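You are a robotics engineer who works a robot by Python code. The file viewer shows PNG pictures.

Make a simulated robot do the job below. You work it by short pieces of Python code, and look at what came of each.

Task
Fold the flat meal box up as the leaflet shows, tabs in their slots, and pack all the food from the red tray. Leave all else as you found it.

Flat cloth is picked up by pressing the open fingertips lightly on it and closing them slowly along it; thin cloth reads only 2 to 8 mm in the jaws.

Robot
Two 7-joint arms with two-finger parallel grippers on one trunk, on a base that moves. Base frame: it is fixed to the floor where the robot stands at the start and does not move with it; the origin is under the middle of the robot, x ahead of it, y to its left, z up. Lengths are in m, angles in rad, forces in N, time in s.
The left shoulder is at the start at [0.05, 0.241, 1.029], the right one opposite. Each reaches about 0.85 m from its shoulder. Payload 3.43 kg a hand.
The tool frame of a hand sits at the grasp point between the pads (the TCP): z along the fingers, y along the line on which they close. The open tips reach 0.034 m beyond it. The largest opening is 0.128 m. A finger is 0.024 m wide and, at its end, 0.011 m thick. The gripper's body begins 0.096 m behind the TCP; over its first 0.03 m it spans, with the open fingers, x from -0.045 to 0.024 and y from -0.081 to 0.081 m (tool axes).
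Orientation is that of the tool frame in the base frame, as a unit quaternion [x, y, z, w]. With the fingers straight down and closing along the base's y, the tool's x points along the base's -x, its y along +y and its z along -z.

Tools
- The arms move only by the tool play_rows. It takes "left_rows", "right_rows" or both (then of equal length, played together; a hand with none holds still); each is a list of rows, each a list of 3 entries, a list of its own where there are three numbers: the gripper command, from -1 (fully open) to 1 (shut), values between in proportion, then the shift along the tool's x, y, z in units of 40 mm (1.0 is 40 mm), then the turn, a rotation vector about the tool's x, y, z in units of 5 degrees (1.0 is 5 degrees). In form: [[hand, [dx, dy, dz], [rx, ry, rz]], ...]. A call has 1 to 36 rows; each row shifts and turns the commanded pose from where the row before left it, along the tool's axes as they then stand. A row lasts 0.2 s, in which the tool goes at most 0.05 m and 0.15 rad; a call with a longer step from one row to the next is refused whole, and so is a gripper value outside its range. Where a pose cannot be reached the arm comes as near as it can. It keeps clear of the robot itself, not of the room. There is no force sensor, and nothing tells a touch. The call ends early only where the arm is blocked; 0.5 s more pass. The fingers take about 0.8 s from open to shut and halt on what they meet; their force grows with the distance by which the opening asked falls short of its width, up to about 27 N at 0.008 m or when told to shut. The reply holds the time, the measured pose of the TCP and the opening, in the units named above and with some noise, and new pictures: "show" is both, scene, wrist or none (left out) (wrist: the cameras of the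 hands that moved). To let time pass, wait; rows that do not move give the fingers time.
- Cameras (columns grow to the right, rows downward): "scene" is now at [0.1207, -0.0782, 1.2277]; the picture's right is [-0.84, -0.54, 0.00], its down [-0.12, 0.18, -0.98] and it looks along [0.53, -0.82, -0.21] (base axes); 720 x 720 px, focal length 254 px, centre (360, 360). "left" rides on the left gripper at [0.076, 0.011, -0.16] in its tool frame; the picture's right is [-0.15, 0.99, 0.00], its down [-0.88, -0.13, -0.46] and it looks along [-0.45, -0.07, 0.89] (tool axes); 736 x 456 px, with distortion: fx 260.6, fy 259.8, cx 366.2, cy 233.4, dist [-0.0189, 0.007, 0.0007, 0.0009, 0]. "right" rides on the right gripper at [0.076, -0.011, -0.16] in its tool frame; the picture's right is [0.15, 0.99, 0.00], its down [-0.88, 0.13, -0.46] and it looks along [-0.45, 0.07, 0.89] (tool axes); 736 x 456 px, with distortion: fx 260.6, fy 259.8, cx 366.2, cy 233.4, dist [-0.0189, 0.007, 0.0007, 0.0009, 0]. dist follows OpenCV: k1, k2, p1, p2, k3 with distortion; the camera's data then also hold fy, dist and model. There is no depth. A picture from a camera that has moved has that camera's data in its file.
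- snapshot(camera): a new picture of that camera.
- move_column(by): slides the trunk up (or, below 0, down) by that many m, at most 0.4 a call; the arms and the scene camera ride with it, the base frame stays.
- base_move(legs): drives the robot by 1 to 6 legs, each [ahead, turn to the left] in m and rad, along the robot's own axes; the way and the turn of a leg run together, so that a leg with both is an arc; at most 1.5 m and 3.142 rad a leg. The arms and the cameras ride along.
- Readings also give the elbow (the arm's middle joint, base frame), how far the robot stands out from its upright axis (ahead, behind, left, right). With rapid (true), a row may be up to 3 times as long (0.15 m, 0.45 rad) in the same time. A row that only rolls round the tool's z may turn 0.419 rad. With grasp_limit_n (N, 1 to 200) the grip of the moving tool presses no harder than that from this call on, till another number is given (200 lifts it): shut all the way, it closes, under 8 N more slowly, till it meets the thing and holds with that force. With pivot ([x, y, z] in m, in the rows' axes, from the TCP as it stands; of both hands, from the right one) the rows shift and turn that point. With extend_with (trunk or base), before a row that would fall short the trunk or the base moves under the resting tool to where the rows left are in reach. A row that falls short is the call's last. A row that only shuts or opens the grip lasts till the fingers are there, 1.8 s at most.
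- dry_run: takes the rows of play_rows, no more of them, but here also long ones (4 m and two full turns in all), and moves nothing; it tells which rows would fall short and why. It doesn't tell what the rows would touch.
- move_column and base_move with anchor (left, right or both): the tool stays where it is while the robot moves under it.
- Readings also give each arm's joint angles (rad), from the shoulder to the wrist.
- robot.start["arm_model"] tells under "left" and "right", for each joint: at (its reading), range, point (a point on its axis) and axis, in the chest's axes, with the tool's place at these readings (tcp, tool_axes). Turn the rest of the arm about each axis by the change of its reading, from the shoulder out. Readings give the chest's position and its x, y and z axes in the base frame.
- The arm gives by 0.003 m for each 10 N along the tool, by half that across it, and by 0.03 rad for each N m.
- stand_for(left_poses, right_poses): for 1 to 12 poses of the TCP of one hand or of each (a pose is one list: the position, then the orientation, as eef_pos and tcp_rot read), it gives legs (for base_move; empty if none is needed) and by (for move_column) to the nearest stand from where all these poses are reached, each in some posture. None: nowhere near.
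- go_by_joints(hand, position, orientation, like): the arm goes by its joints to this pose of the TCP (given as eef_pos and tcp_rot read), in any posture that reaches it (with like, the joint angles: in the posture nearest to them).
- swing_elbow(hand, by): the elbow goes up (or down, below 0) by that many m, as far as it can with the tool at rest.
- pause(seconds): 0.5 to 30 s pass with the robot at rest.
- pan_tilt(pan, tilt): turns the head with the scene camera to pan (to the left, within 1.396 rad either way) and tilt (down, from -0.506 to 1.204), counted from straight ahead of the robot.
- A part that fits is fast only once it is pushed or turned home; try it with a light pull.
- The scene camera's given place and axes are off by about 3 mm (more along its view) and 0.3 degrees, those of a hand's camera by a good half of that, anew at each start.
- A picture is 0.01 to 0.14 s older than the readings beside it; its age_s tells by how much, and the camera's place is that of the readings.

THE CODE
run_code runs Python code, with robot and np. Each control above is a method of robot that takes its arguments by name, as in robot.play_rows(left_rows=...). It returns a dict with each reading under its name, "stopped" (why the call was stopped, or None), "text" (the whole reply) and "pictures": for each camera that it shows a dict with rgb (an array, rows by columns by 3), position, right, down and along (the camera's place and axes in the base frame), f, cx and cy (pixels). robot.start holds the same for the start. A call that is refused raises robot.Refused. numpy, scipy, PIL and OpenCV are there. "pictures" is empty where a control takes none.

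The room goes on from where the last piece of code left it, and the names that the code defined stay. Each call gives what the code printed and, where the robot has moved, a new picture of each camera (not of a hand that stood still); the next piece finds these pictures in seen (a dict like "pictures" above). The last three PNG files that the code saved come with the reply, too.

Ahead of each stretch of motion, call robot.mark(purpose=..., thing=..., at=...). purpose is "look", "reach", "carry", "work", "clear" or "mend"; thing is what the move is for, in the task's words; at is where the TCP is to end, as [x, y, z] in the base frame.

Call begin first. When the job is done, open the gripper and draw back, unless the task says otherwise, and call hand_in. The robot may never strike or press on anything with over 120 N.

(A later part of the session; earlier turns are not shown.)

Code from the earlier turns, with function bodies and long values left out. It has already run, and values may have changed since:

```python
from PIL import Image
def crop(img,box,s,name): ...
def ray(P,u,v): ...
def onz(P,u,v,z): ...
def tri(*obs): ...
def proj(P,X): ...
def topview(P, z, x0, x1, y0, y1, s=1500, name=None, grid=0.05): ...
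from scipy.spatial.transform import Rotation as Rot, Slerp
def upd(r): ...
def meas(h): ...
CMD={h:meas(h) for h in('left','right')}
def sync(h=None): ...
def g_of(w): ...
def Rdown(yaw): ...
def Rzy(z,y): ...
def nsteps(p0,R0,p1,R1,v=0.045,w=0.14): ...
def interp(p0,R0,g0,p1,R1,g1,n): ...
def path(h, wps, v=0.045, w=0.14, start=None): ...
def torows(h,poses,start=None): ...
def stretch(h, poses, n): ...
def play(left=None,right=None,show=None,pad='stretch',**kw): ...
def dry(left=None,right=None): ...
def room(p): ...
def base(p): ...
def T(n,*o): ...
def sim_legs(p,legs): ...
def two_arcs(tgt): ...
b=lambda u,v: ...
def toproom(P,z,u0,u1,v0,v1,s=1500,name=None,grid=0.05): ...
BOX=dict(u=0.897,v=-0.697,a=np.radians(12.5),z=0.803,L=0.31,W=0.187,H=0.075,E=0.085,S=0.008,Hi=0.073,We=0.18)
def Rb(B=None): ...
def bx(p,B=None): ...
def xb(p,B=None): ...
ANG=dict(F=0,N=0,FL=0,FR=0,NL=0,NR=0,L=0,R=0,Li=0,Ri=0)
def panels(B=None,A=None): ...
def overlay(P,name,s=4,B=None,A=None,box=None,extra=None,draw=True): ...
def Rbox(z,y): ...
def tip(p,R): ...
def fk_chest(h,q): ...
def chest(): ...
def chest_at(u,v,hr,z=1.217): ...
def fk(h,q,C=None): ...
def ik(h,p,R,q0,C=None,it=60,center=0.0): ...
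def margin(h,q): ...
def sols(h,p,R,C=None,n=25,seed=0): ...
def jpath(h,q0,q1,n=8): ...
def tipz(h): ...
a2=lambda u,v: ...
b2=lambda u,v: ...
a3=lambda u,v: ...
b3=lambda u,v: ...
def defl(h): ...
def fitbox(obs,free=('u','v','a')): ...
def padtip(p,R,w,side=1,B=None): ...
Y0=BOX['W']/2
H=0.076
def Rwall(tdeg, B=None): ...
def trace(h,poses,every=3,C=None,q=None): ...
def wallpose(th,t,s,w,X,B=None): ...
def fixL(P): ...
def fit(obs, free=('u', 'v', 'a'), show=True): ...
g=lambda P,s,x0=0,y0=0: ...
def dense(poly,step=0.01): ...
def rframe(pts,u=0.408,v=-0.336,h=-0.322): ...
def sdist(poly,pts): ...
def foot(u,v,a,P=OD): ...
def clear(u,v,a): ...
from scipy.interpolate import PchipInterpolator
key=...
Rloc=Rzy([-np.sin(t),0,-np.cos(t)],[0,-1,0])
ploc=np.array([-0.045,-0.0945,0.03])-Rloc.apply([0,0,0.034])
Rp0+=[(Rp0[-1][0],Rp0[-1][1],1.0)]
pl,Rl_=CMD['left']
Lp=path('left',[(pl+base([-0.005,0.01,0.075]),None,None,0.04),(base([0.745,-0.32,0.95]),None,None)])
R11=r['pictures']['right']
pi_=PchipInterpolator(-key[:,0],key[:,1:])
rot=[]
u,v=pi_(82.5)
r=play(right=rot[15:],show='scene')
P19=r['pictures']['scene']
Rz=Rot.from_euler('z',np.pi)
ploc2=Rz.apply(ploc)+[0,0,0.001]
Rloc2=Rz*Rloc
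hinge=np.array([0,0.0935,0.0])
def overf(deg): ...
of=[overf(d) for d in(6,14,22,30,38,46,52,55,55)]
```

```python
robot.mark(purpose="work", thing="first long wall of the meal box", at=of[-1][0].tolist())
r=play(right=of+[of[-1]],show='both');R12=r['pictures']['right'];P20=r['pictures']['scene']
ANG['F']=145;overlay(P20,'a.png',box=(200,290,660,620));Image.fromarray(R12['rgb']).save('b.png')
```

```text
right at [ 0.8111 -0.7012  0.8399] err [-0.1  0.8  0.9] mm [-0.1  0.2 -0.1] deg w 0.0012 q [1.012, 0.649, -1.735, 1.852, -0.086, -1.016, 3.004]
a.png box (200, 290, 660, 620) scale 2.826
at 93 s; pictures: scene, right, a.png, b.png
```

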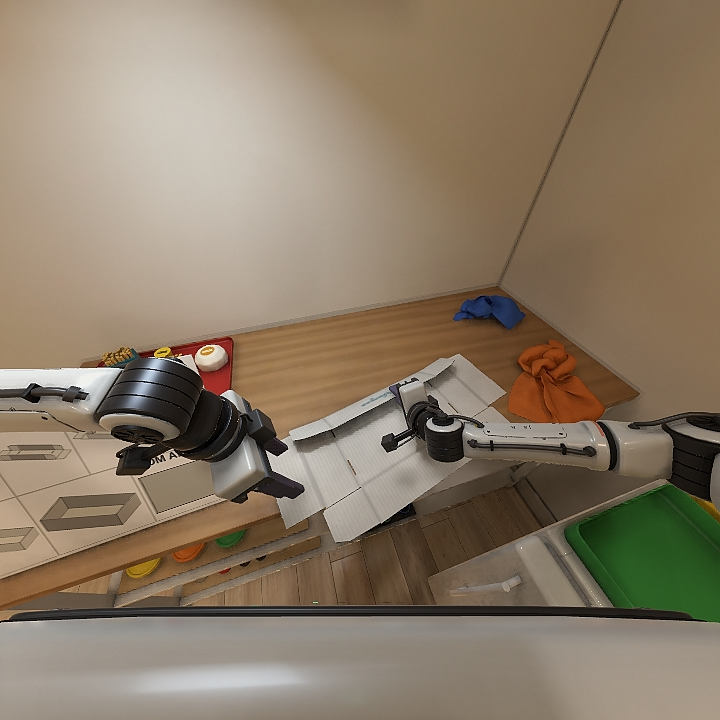

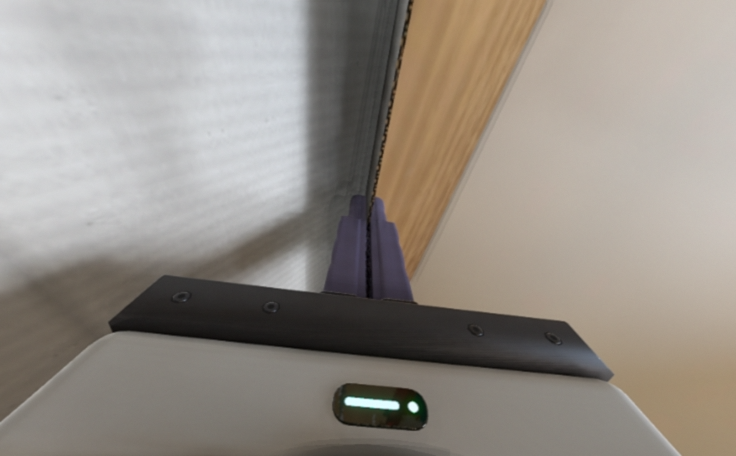

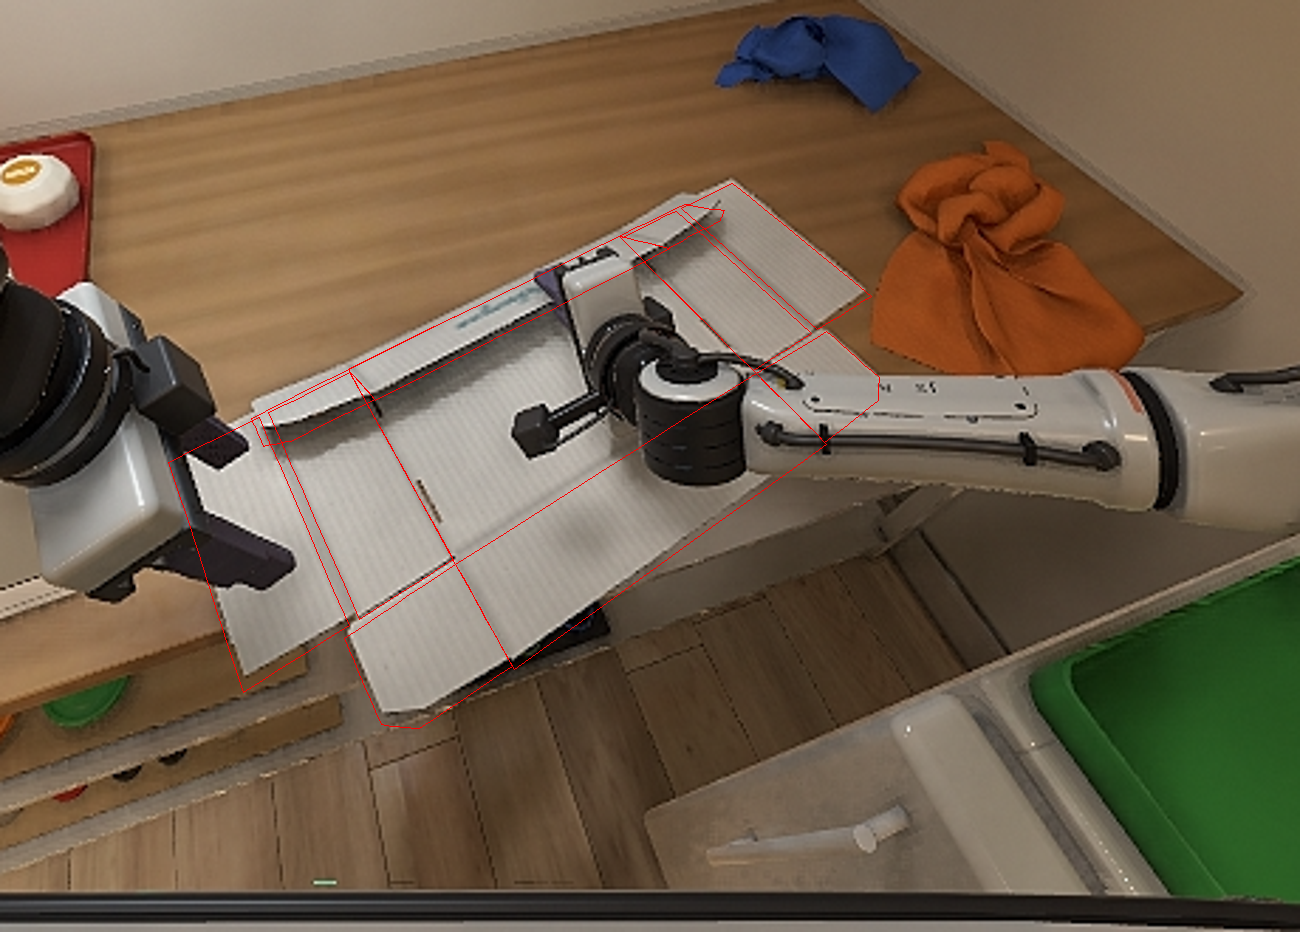

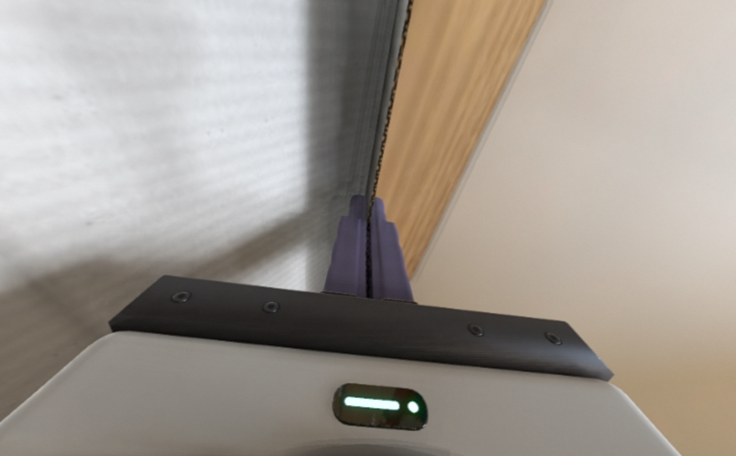

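```python
bk=[overf(d) for d in(48,40,32,24,16,8,3)]
bk+=[(bk[-1][0],bk[-1][1],g_of(0.10))]
dry(right=bk)
r=play(right=bk,show='both');R13=r['pictures']['right'];P21=r['pictures']['scene']
ANG['F']=90;overlay(P21,'a.png',box=(200,290,660,620));overlay(R13,'b.png',box=(100,0,520,330))
```

```text
right every row is in reach
right at [ 0.8611 -0.6968  0.866 ] err [0.6 0.6 0.5] mm [-0.  -0.2  0. ] deg w 0.1003 q [1.306, 0.124, -1.534, 1.056, 1.094, -1.497, 2.011]
a.png box (200, 290, 660, 620) scale 2.826
b.png box (100, 0, 520, 330) scale 3.03
at 96 s; pictures: scene, right, a.png, b.png
```

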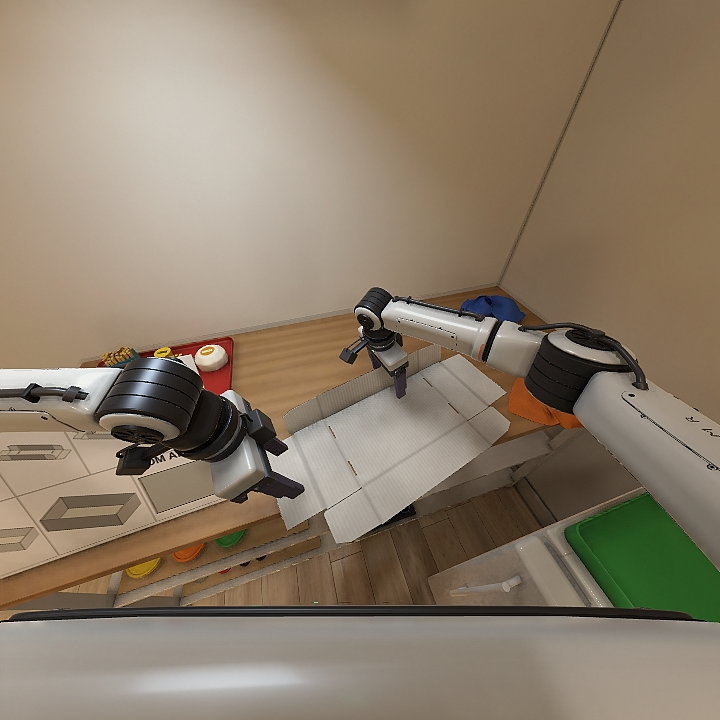

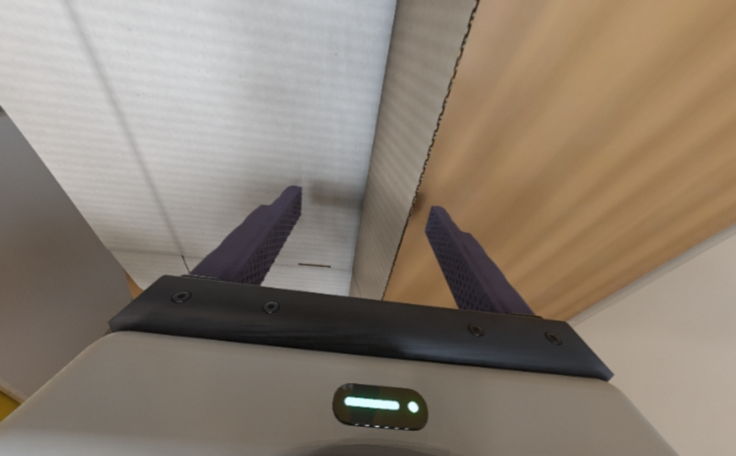

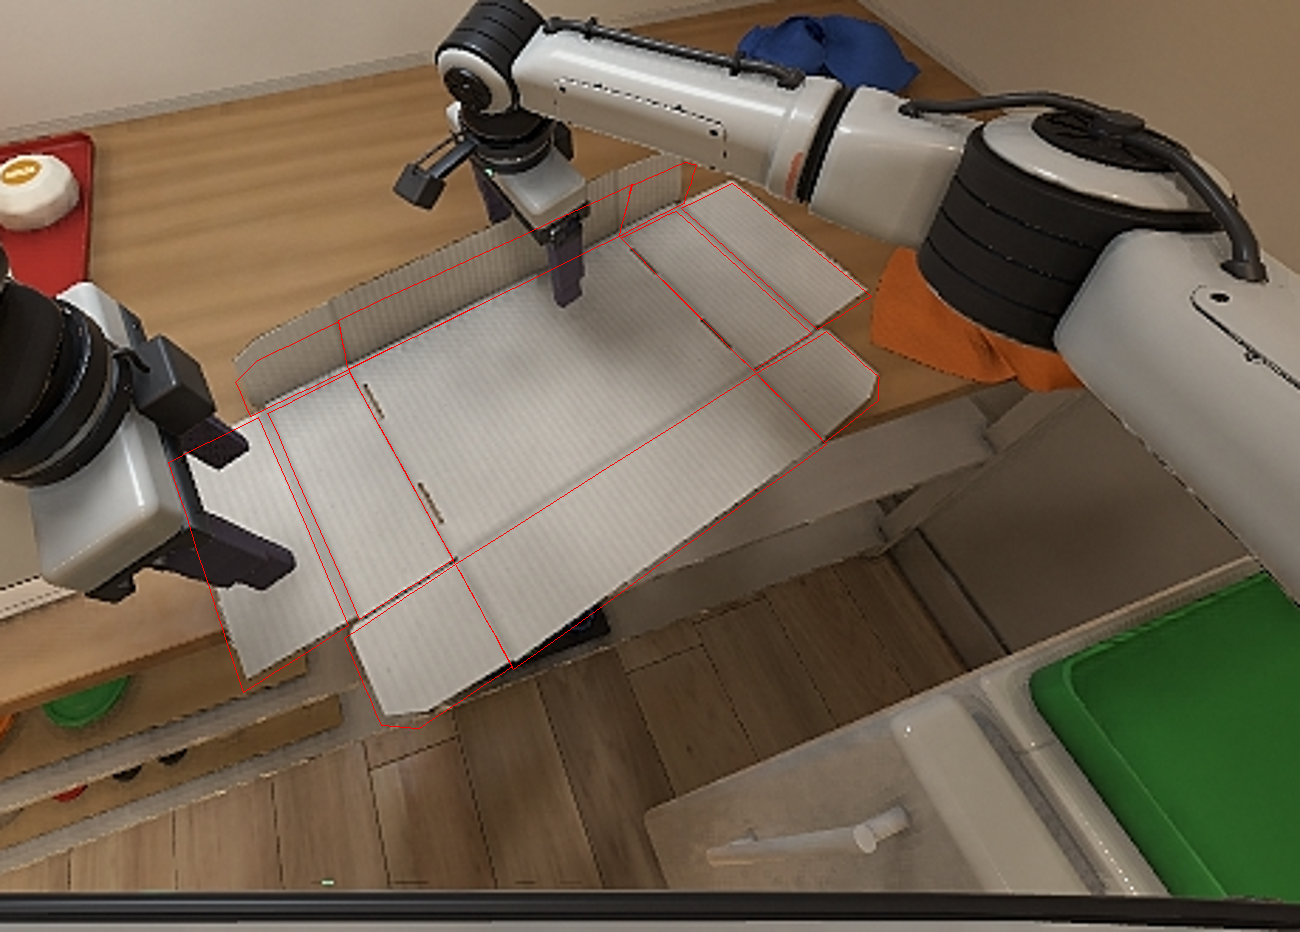

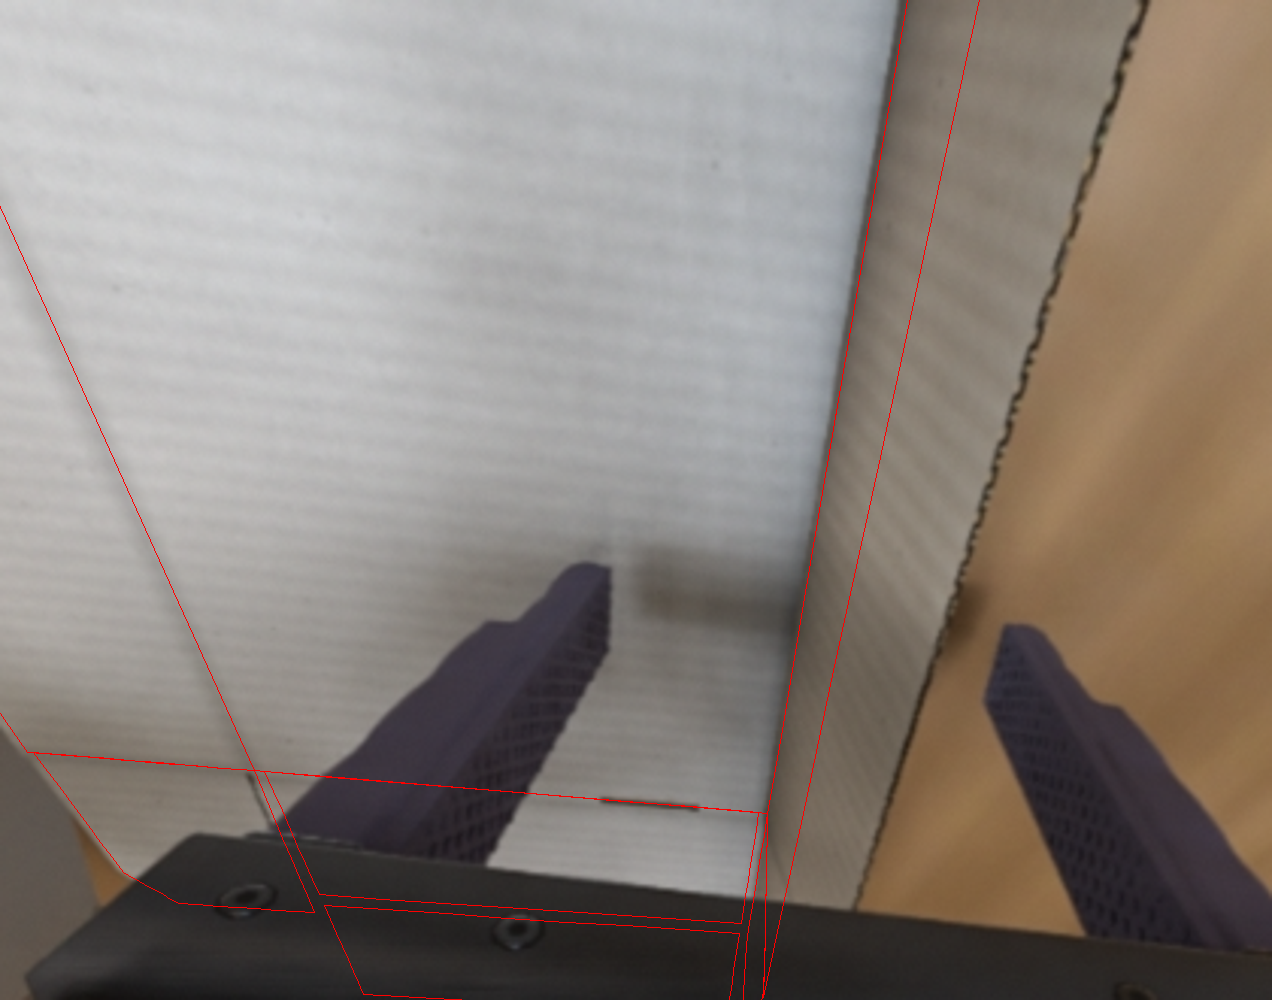

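```python
r13=g(R13,3.03,100,0)
obs=[(r13(0,205),('floor',0,1)),(r13(248,773),[0.155,-0.0935,0]),(r13(902,0),('floor',2,3)),(r13(805,590),('floor',2,3)),(r13(1146,0),('F',2,3)),(r13(858,905),('F',2,3))]
fit(obs,('u','v','a','F'))
R14=robot.snapshot(camera='right')['pictures']['right']
print(np.abs(R14['rgb'].astype(int)-R13['rgb']).mean())
for P in(R13,R14,seen['right']):
    row=P['rgb'][60].astype(int);d=(row[:,0]-row[:,2]);print([i for i in range(430,480) if d[i]>55][:1])
```

```text
{'u': 0.8372, 'v': -0.5773, 'a': 0.2079, 'F': 73.3764} yaw deg 11.91 res [-1.   1.2 -0.5 -0.4  0.7 -0.3  0.5]
1.1109313421688278
[]
[]
[]
at 96 s; pictures: none, as the robot has not moved
```

```python
BOX.update(E=0.09)
# right: holder, closing along X, camera toward the robot
Rh2=Rbox([0,0,-1],[-1,0,0]);pH=tip([0.07,0.045,0],Rh2)
p0,R0_=CMD['right']
Rp=path('right',[(p0+[0,0,0.065],None,None,0.035),(pH+[0,0,0.09],R0_*Rot.from_rotvec((R0_.inv()*Rh2).as_rotvec()*0.75),-1),(pH+[0,0,0.015],Rh2,-1,0.03),(pH+[0,0,-0.005],None,None,0.007)])
def Rprobe(t,lean=0):
    t=np.radians(t);Q=Rot.from_euler('y',-np.radians(lean))
    return Rb()*Q*Rzy([0,np.sin(t),-np.cos(t)],[0,np.cos(t),np.sin(t)])
XP=-0.07;Rq=Rprobe(30,0)
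def probe(Y,z,R=None): R=R or Rq;return (tip([XP,Y,z],R),R,1.0)
Lp=path('left',[(probe(-0.19,0.05)[0]+Rb().apply([-0.05,0,0]),Rq,0.8),(probe(-0.195,0.0)[0],None,1.0,0.04),(probe(-0.18,-0.025)[0],None,None,0.03),(probe(-0.169,-0.033)[0],None,None,0.015)])
dry(Lp,Rp);trace('left',Lp);trace('right',Rp)
n=np.array([np.cos(np.radians(30)),np.sin(np.radians(30))]);zd=np.array([np.sin(np.radians(30)),-np.cos(np.radians(30))])
def wallC(th):
    a=np.radians(th);d=np.array([-np.cos(a),np.sin(a)]);o=np.array([-Y0,0]);out=np.array([-np.sin(a),-np.cos(a)])*0.002
    if th<=60: return o+H*d+out+(0.028-0.008*th/60)*zd-0.011*n
    r=0.056
    if th<=150: return o+r*d+out-0.0095*n
    return o+(r-0.019)*d+out+0.0095*n
fold=[probe(*wallC(th)) for th in(4,13,24,36,48,60,73,86,99,112,125,137,148,156,162,165)]
print([wallC(t).round(3) for t in(0,60,61,150,151,165)])
trace('left',fold,q=trace('left',Lp,100))
```

```text
left left hand would fall short: row 5, 6 (row 5: the arm would meet the robot's body; short by 0.017 m and 0.035 rad; no clear posture reaches the last pose from here; it does with the tool turned by [-0.175, 0.175, -0.087] rad about the base axes; with extend_with the robot looks for a place from which the rows are in reach)
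right every row is in reach
0 [ 1.47  0.68 -1.7   2.45  1.16 -1.41  0.77] 0.0 (0.06, 4) elb [ 0.83 -0.04  1.19] wr [ 0.69 -0.3   1.17]
3 [ 1.44 -0.06 -1.84  2.14  1.11 -1.72  1.2 ] 0.0001 (0.29, 6) elb [ 0.81 -0.26  1.17] wr [ 0.57 -0.44  1.12]
5 [ 1.17 -0.4  -1.85  1.74  0.97 -2.01  1.12] 0.0014 (0.0, 2) elb [ 0.73 -0.34  1.1 ] wr [ 0.5  -0.53  1.08]
6 [ 1.03 -0.4  -1.83  1.6   0.79 -2.01  0.98] 0.0095 (0.0, 2) elb [ 0.71 -0.33  1.07] wr [ 0.5  -0.55  1.06]
7 [ 0.82 -0.4  -1.76  1.43  0.52 -2.01  0.78] 0.0192 (0.0, 2) elb [ 0.68 -0.32  1.03] wr [ 0.51 -0.57  1.03]
9 [ 0.74 -0.36 -1.72  1.39  0.38 -1.95  0.68] 0.0 (0.04, 2) elb [ 0.67 -0.31  1.01] wr [ 0.53 -0.57  1.  ]
0 [ 1.35  0.14 -1.51  1.1   1.12 -1.55  2.02] 0.0 (0.45, 6) elb [ 0.66 -0.7   1.15] wr [ 0.91 -0.54  1.13]
3 [ 1.4   0.23 -1.49  1.22  1.19 -1.58  1.76] 0.0 (0.43, 6) elb [ 0.65 -0.73  1.17] wr [ 0.9  -0.56  1.16]
6 [ 1.4   0.32 -1.49  1.29  1.26 -1.54  1.35] 0.0 (0.47, 6) elb [ 0.64 -0.75  1.17] wr [ 0.89 -0.59  1.16]
9 [ 1.4   0.39 -1.49  1.32  1.33 -1.52  0.91] 0.0 (0.49, 6) elb [ 0.62 -0.77  1.17] wr [ 0.88 -0.62  1.16]
12 [ 1.33  0.37 -1.52  1.21  1.36 -1.44  0.45] 0.0 (0.56, 6) elb [ 0.62 -0.77  1.15] wr [ 0.89 -0.63  1.11]
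15 [ 1.28  0.34 -1.54  1.12  1.35 -1.39  0.27] 0.0001 (0.62, 6) elb [ 0.63 -0.75  1.13] wr [ 0.9  -0.64  1.07]
16 [ 1.27  0.33 -1.55  1.11  1.35 -1.38  0.26] 0.0001 (0.63, 6) elb [ 0.63 -0.75  1.13] wr [ 0.9  -0.64  1.07]
[array([-0.165, -0.032]), array([-0.133,  0.042]), array([-0.131,  0.043]), array([-0.054,  0.025]), array([-0.054,  0.024]), array([-0.05 ,  0.016])]
0 [ 1.47  0.68 -1.7   2.45  1.16 -1.41  0.77] 0.0 (0.06, 4) elb [ 0.83 -0.04  1.19] wr [ 0.69 -0.3   1.17]
5 [ 1.17 -0.4  -1.85  1.74  0.97 -2.01  1.12] 0.0014 (0.0, 2) elb [ 0.73 -0.34  1.1 ] wr [ 0.5  -0.53  1.08]
6 [ 1.03 -0.4  -1.83  1.6   0.79 -2.01  0.98] 0.0095 (0.0, 2) elb [ 0.71 -0.33  1.07] wr [ 0.5  -0.55  1.06]
7 [ 0.82 -0.4  -1.76  1.43  0.52 -2.01  0.78] 0.0192 (0.0, 2) elb [ 0.68 -0.32  1.03] wr [ 0.51 -0.57  1.03]
9 [ 0.74 -0.36 -1.72  1.39  0.38 -1.95  0.68] 0.0 (0.04, 2) elb [ 0.67 -0.31  1.01] wr [ 0.53 -0.57  1.  ]
0 [ 0.77 -0.36 -1.72  1.41  0.41 -1.96  0.69] 0.0002 (0.04, 2) elb [ 0.68 -0.31  1.01] wr [ 0.53 -0.57  1.01]
3 [ 0.94 -0.36 -1.72  1.51  0.61 -2.01  0.76] 0.0 (0.0, 6) elb [ 0.71 -0.32  1.05] wr [ 0.54 -0.57  1.05]
6 [ 1.09 -0.3  -1.69  1.58  0.74 -2.    0.77] 0.0 (0.01, 6) elb [ 0.74 -0.31  1.08] wr [ 0.57 -0.56  1.08]
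9 [ 1.07 -0.21 -1.63  1.6   0.68 -1.98  0.67] 0.0 (0.03, 6) elb [ 0.75 -0.29  1.07] wr [ 0.61 -0.55  1.08]
12 [ 0.98 -0.15 -1.57  1.56  0.55 -1.95  0.55] 0.0 (0.06, 6) elb [ 0.75 -0.27  1.05] wr [ 0.64 -0.55  1.06]
15 [ 0.94 -0.14 -1.56  1.54  0.5  -1.93  0.52] 0.0 (0.07, 6) elb [ 0.75 -0.27  1.04] wr [ 0.64 -0.55  1.05]
at 96 s; pictures: scene
```

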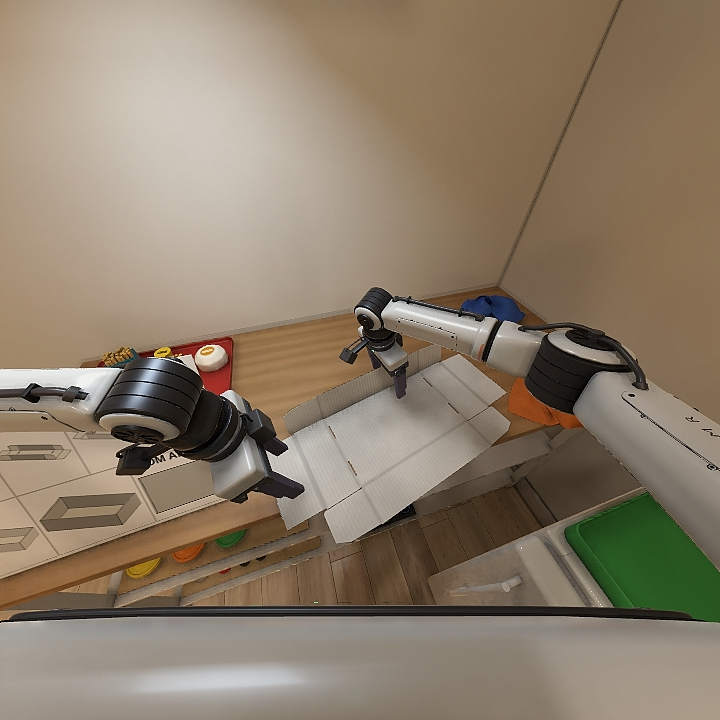

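```python
def RwL(t,lean=10):
    t=np.radians(t);return Rbox([0,np.sin(t),-np.cos(t)],[0,np.cos(t),np.sin(t)])*Rot.from_euler('y',-np.radians(lean))
print(Rb().inv().apply(RwL(0).apply([0,0,1])))
XP=-0.085
def wallL(th,t,s,w,r=0.056):
    R=RwL(t);a=np.radians(th);tt=np.radians(t);d=np.array([0,-np.cos(a),np.sin(a)]);o=np.array([XP,-Y0,0])+np.array([0,-np.sin(a),-np.cos(a)])*0.002
    P=o+H*d+s*np.array([0,np.sin(tt),-np.cos(tt)]) if th<=90 else o+r*d+np.array([0,0,0.002])+(np.array([0,0,0.004*np.sin(a)]) if th>120 else 0)
    return (padtip(P,R,w,side=-1),R,g_of(w))
def pl_(Y,z,X=XP,t=26,w=0.11): return padtip([X,Y,z],RwL(t),w,side=-1)
Lp=path('left',[(pl_(-0.183,0.045,XP-0.06),RwL(26),g_of(0.11)),(pl_(-0.181,-0.003,XP-0.01),None,None,0.035),(pl_(-0.171,-0.025),None,None,0.03),(pl_(-0.158,-0.033),None,None,0.015)])
fold=[wallL(*a) for a in[(4,26,.034,.11),(12,26,.033,.11),(22,26,.032,.11),(34,25,.03,.105),(46,22,.028,.095),(57,17,.026,.085),(68,12,.024,.075),(79,6,.022,.065),(90,1,.02,.06),(102,0,0,.06),(115,0,0,.06),(128,0,0,.06),(140,0,0,.06),(151,0,0,.06),(160,0,0,.06),(166,0,0,.06)]]
dry(Lp+fold,None);trace('left',Lp+fold,2)
```

```text
[ 1.73648178e-01  1.49614562e-17 -9.84807753e-01]
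left every row is in reach
0 [ 1.47  0.66 -1.71  2.46  1.11 -1.41  0.79] 0.0 (0.05, 4) elb [ 0.83 -0.04  1.19] wr [ 0.69 -0.31  1.17]
2 [ 1.44  0.11 -1.83  2.28  0.97 -1.69  1.13] 0.0 (0.23, 4) elb [ 0.83 -0.21  1.17] wr [ 0.6  -0.4   1.13]
4 [ 1.36 -0.16 -1.92  1.99  0.92 -1.73  1.15] 0.0 (0.24, 2) elb [ 0.79 -0.28  1.15] wr [ 0.56 -0.47  1.09]
6 [ 1.25 -0.18 -1.96  1.79  0.8  -1.64  1.03] 0.0 (0.22, 2) elb [ 0.78 -0.29  1.12] wr [ 0.58 -0.5   1.04]
8 [ 1.25 -0.15 -1.97  1.77  0.79 -1.61  1.01] 0.0001 (0.25, 2) elb [ 0.78 -0.28  1.11] wr [ 0.59 -0.49  1.03]
10 [ 1.29 -0.14 -1.94  1.81  0.82 -1.63  1.  ] 0.0 (0.26, 2) elb [ 0.79 -0.28  1.13] wr [ 0.59 -0.49  1.05]
12 [ 1.35 -0.11 -1.88  1.86  0.89 -1.64  0.98] 0.0 (0.29, 2) elb [ 0.8  -0.27  1.14] wr [ 0.6  -0.49  1.08]
14 [ 1.36  0.02 -1.78  1.89  0.98 -1.56  0.87] 0.0 (0.42, 2) elb [ 0.81 -0.24  1.15] wr [ 0.65 -0.48  1.11]
16 [ 1.34  0.16 -1.67  1.86  1.12 -1.44  0.69] 0.0 (0.56, 2) elb [ 0.83 -0.19  1.15] wr [ 0.71 -0.47  1.12]
18 [ 1.33  0.24 -1.61  1.79  1.23 -1.37  0.53] 0.0 (0.63, 6) elb [ 0.83 -0.17  1.14] wr [ 0.76 -0.46  1.12]
20 [ 1.32  0.27 -1.61  1.75  1.24 -1.35  0.46] 0.0 (0.66, 6) elb [ 0.83 -0.16  1.14] wr [ 0.78 -0.45  1.12]
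22 [ 1.3   0.28 -1.63  1.7   1.22 -1.31  0.4 ] 0.0 (0.69, 2) elb [ 0.83 -0.16  1.13] wr [ 0.79 -0.45  1.1 ]
24 [ 1.28  0.29 -1.64  1.66  1.21 -1.29  0.38] 0.0001 (0.69, 2) elb [ 0.83 -0.15  1.13] wr [ 0.8  -0.45  1.09]
at 96 s; pictures: scene
```

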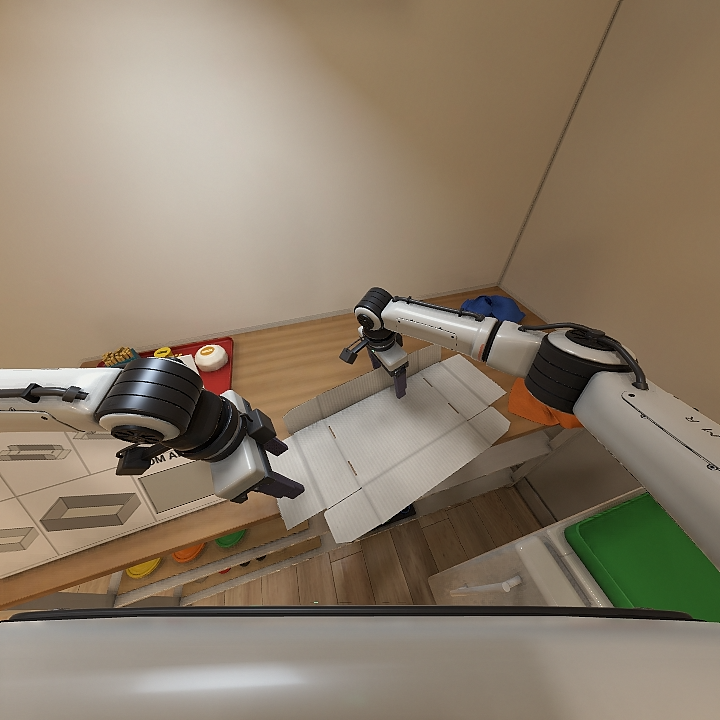

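```python
robot.mark(purpose="reach", thing="second long wall of the meal box", at=Lp[-1][0].tolist())
r=play(Lp,Rp,show='both');print(tipz('right'))
L8=fixL(r['pictures']['left']);R15=r['pictures']['right']
overlay(L8,'a.png',box=(100,0,620,330));overlay(R15,'b.png',box=(0,0,736,330))
```

```text
left at [ 0.6341 -0.5914  0.8228] err [-0.1 -0.9  0.1] mm [-0.1 -0.1  0.3] deg w 0.1102 q [1.3, -0.168, -1.998, 1.778, 0.834, -1.573, 1.042]
right at [ 0.8166 -0.7362  0.8358] err [-0.1 -1.1  5.3] mm [ 0.  -0.  -0.2] deg w 0.1278 q [1.286, 0.33, -1.557, 1.105, 1.363, -1.381, 0.265]
[0.8018, 0.8018]
a.png box (100, 0, 620, 330) scale 2.5
b.png box (0, 0, 736, 330) scale 1.766
at 100 s; pictures: scene, right, left, a.png, b.png
```

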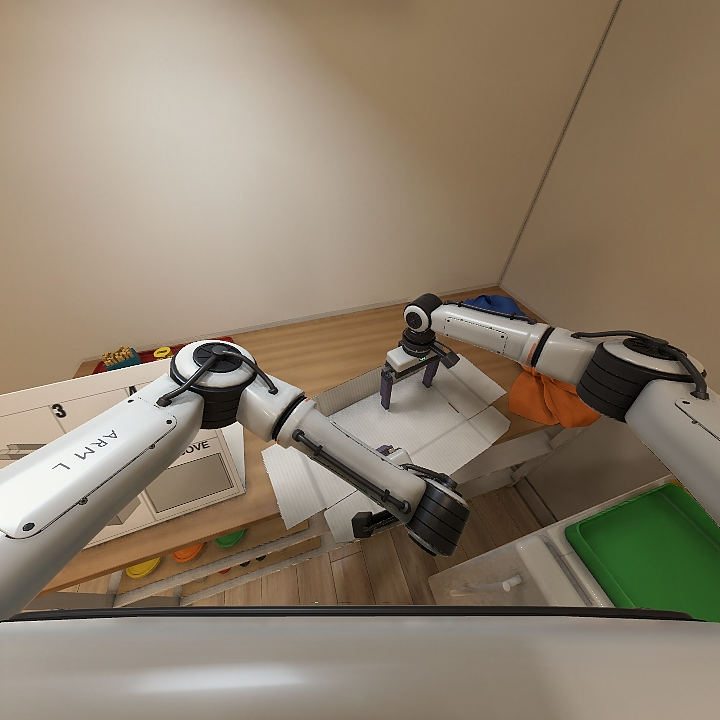

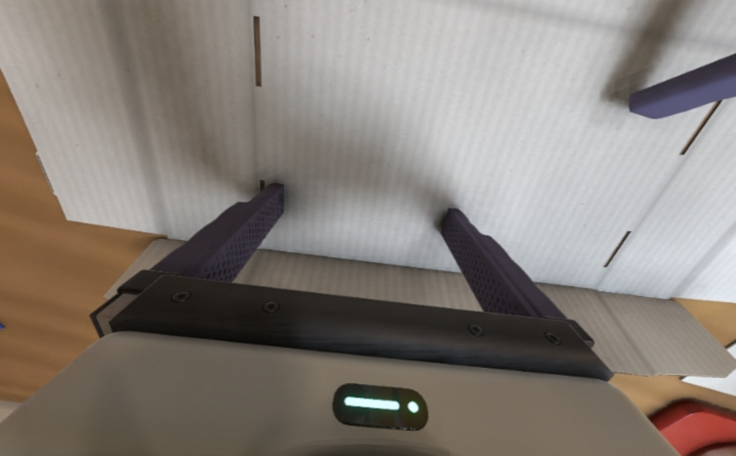

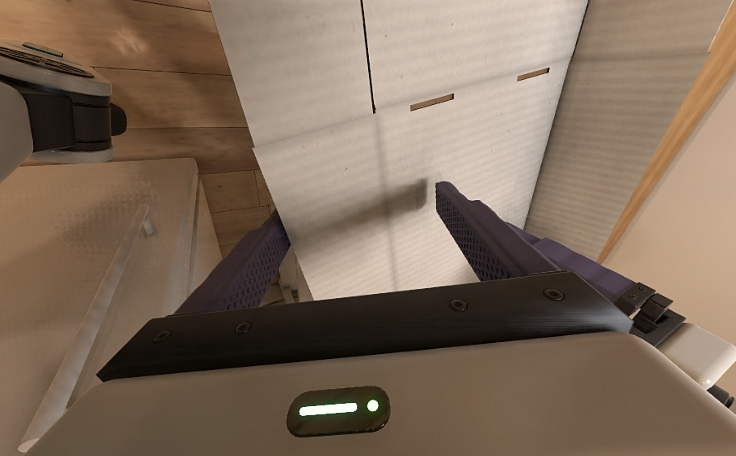

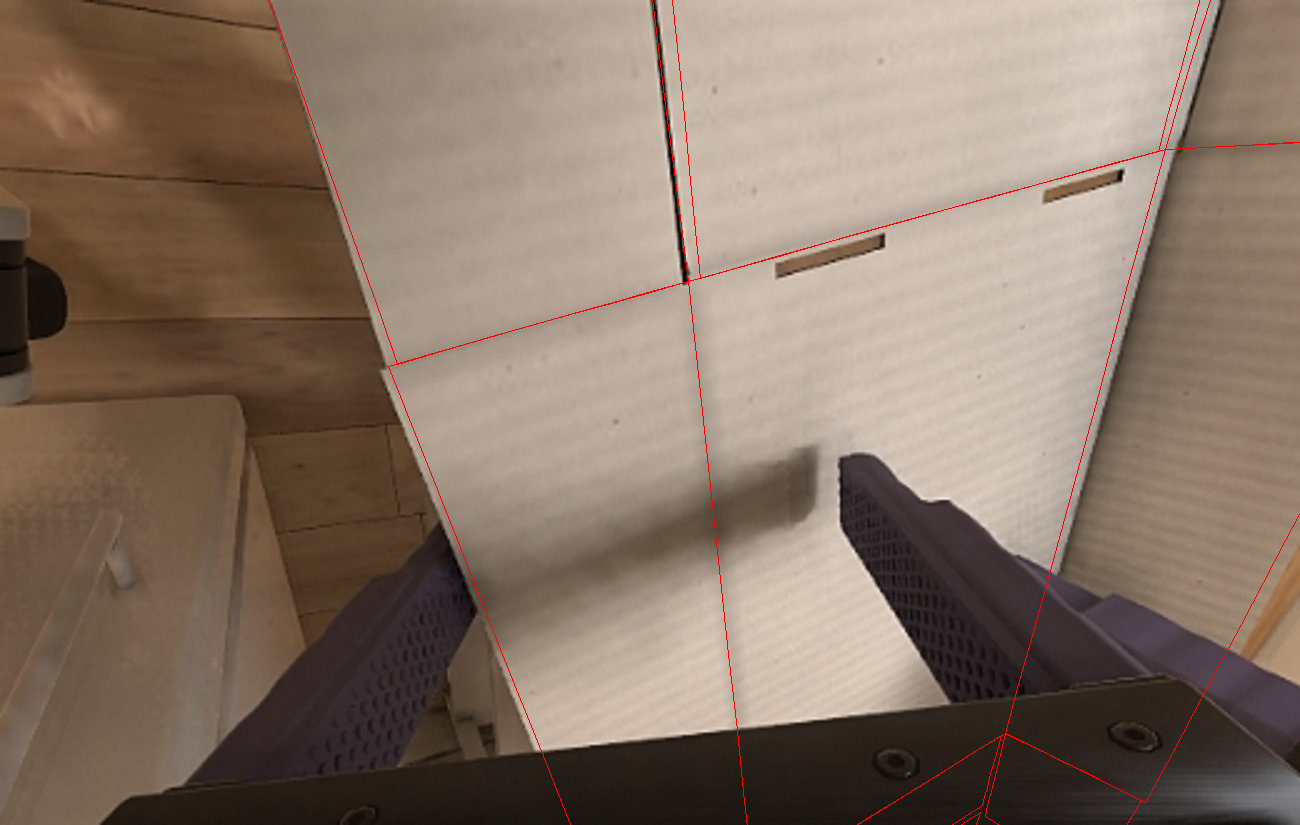

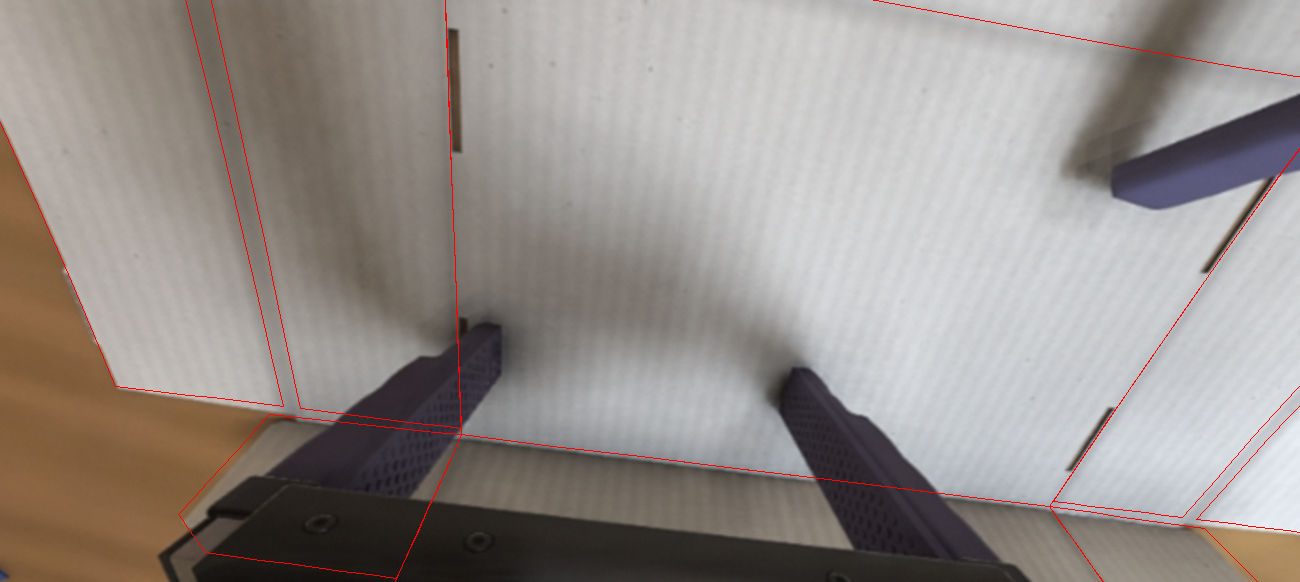

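```python
l8=g(L8,2.5,100,0)
fit([((L8,600,258),('F',2,3)),((L8,708,53),('F',2,3))],('F',))
robot.mark(purpose="work", thing="second long wall of the meal box", at=fold[-1][0].tolist())
r=play(left=fold+[fold[-1]],show='both')
L9=fixL(r['pictures']['left']);R16=robot.snapshot(camera='right')['pictures']['right']
ANG['N']=166
overlay(L9,'a.png',box=(100,0,620,330));overlay(R16,'b.png',box=(0,0,736,330))
```

```text
{'F': 74.1515} yaw deg 11.91 res [4.  1.8]
left at [ 0.7495 -0.5797  0.862 ] err [2.1 0.2 8.6] mm [-0.2  0.7 -0.3] deg w 0.0598 q [1.346, 0.288, -1.689, 1.663, 1.283, -1.244, 0.375]
a.png box (100, 0, 620, 330) scale 2.5
b.png box (0, 0, 736, 330) scale 1.766
at 105 s; pictures: scene, left, a.png, b.png
```

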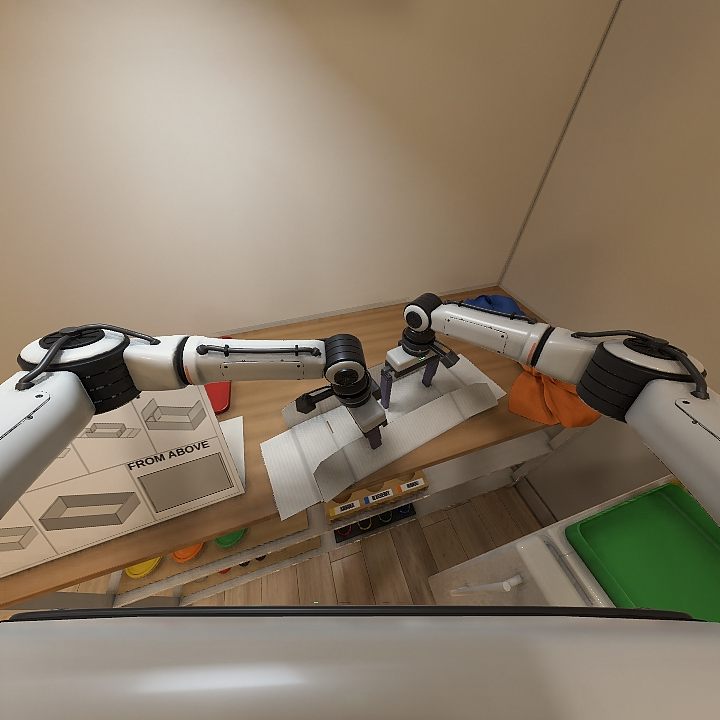

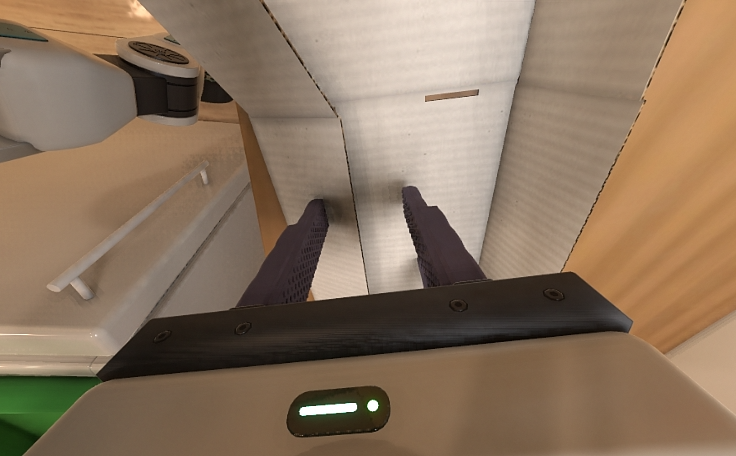

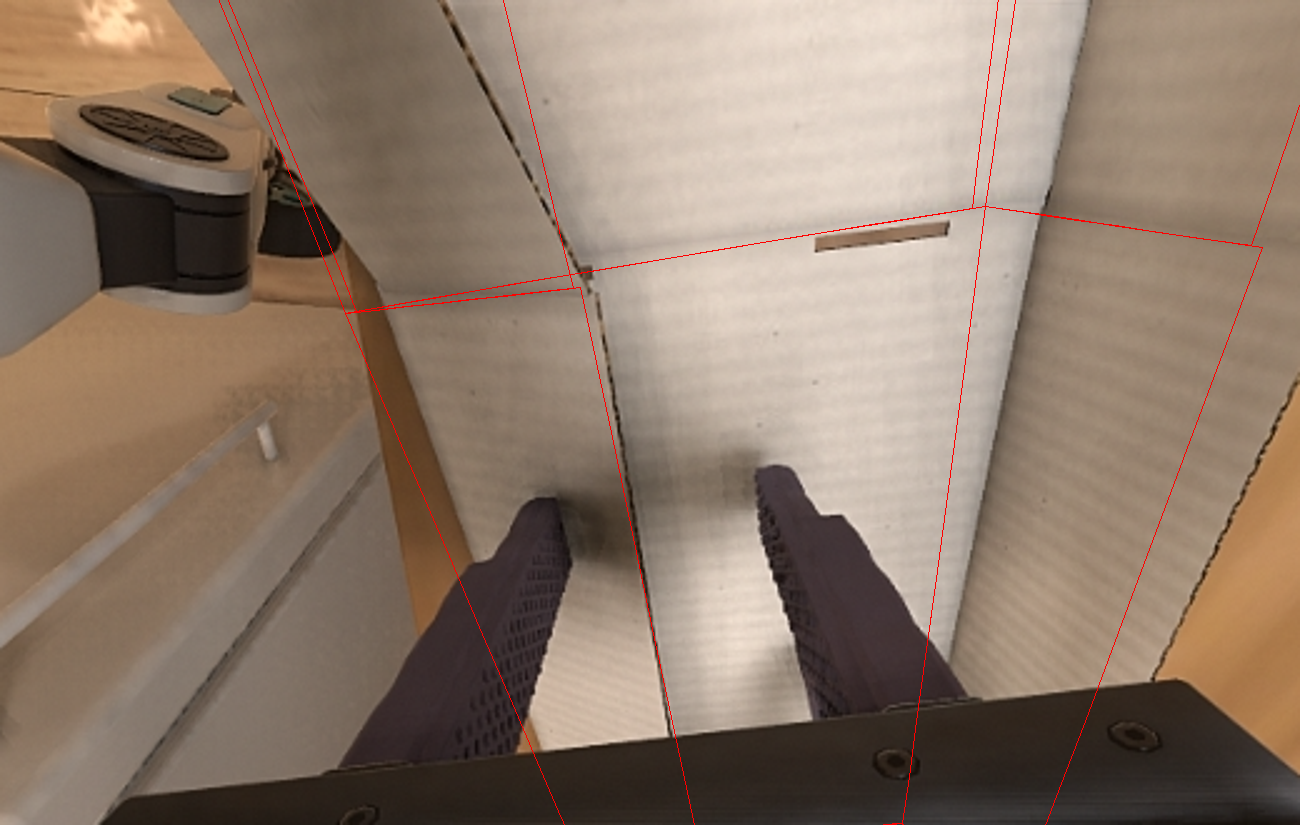

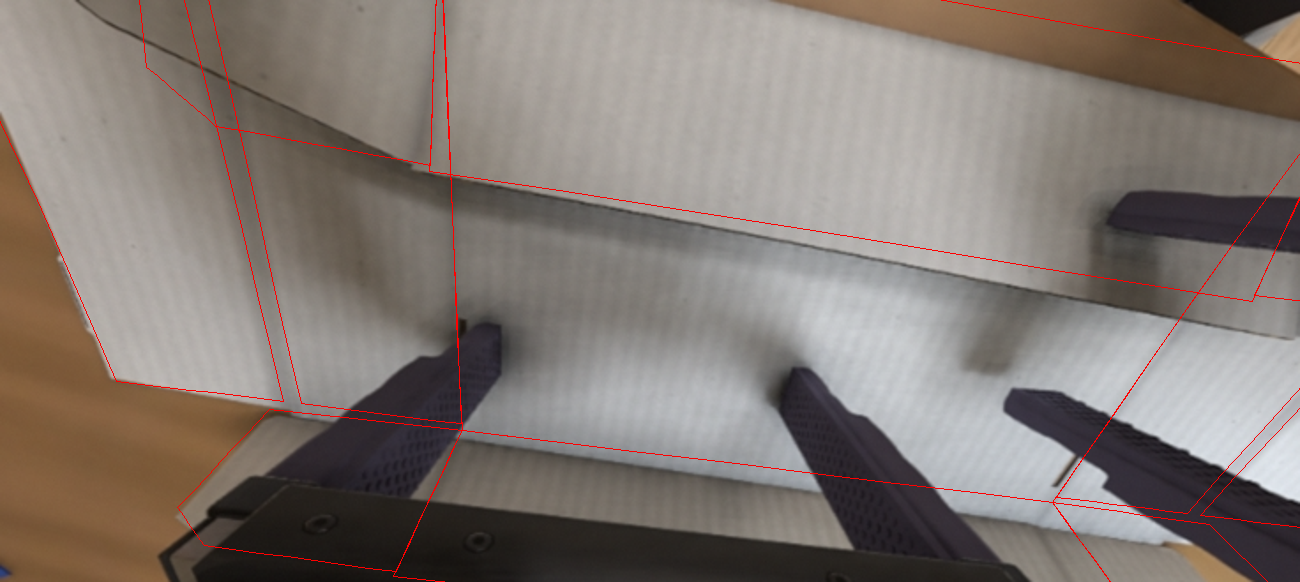

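```python
l9=g(L9,2.5,100,0);r16=g(R16,1.766)
ANG.update(N=150,NL=-15,NR=-15)
fit([(l9(1050,192),[-0.155,0.0945,0]),(l9(952,665),('floor',2,3)),(r16(460,439),[0.155,0.0945,0]),(r16(810,491),('floor',2,3)),(l9(597,294),('N',3)),(l9(671,735),('N',2,3)),(r16(411,168),('N',2)),(r16(1295,338),('N',3)),
 (l9(445,0),('NL',3,4)),(r16(110,22),('NR',3)),((L9,644,99),('F',3)),(r16(116,380),[0.3155,0.09,0])],('u','v','a','N','NL','NR','F'))
overlay(L9,'a.png',box=(100,0,700,330));overlay(seen['scene'],'b.png',box=(240,320,540,540))
```

```text
{'u': 0.8458, 'v': -0.5726, 'a': 0.1692, 'N': 152.2759, 'NL': -30.1365, 'NR': -21.1444, 'F': 72.0015} yaw deg 9.69 res [-1.7  2.6  2.9 -0.1 -1.   0.8  4.1 -4.3 -1.7  4.5 -3.3  2.9  0.3  0.
 -6.5  6.2 -0.6 -2.6 -3.1 -2.8]
a.png box (100, 0, 700, 330) scale 2.167
b.png box (240, 320, 540, 540) scale 4
at 105 s; pictures: a.png, b.png
```

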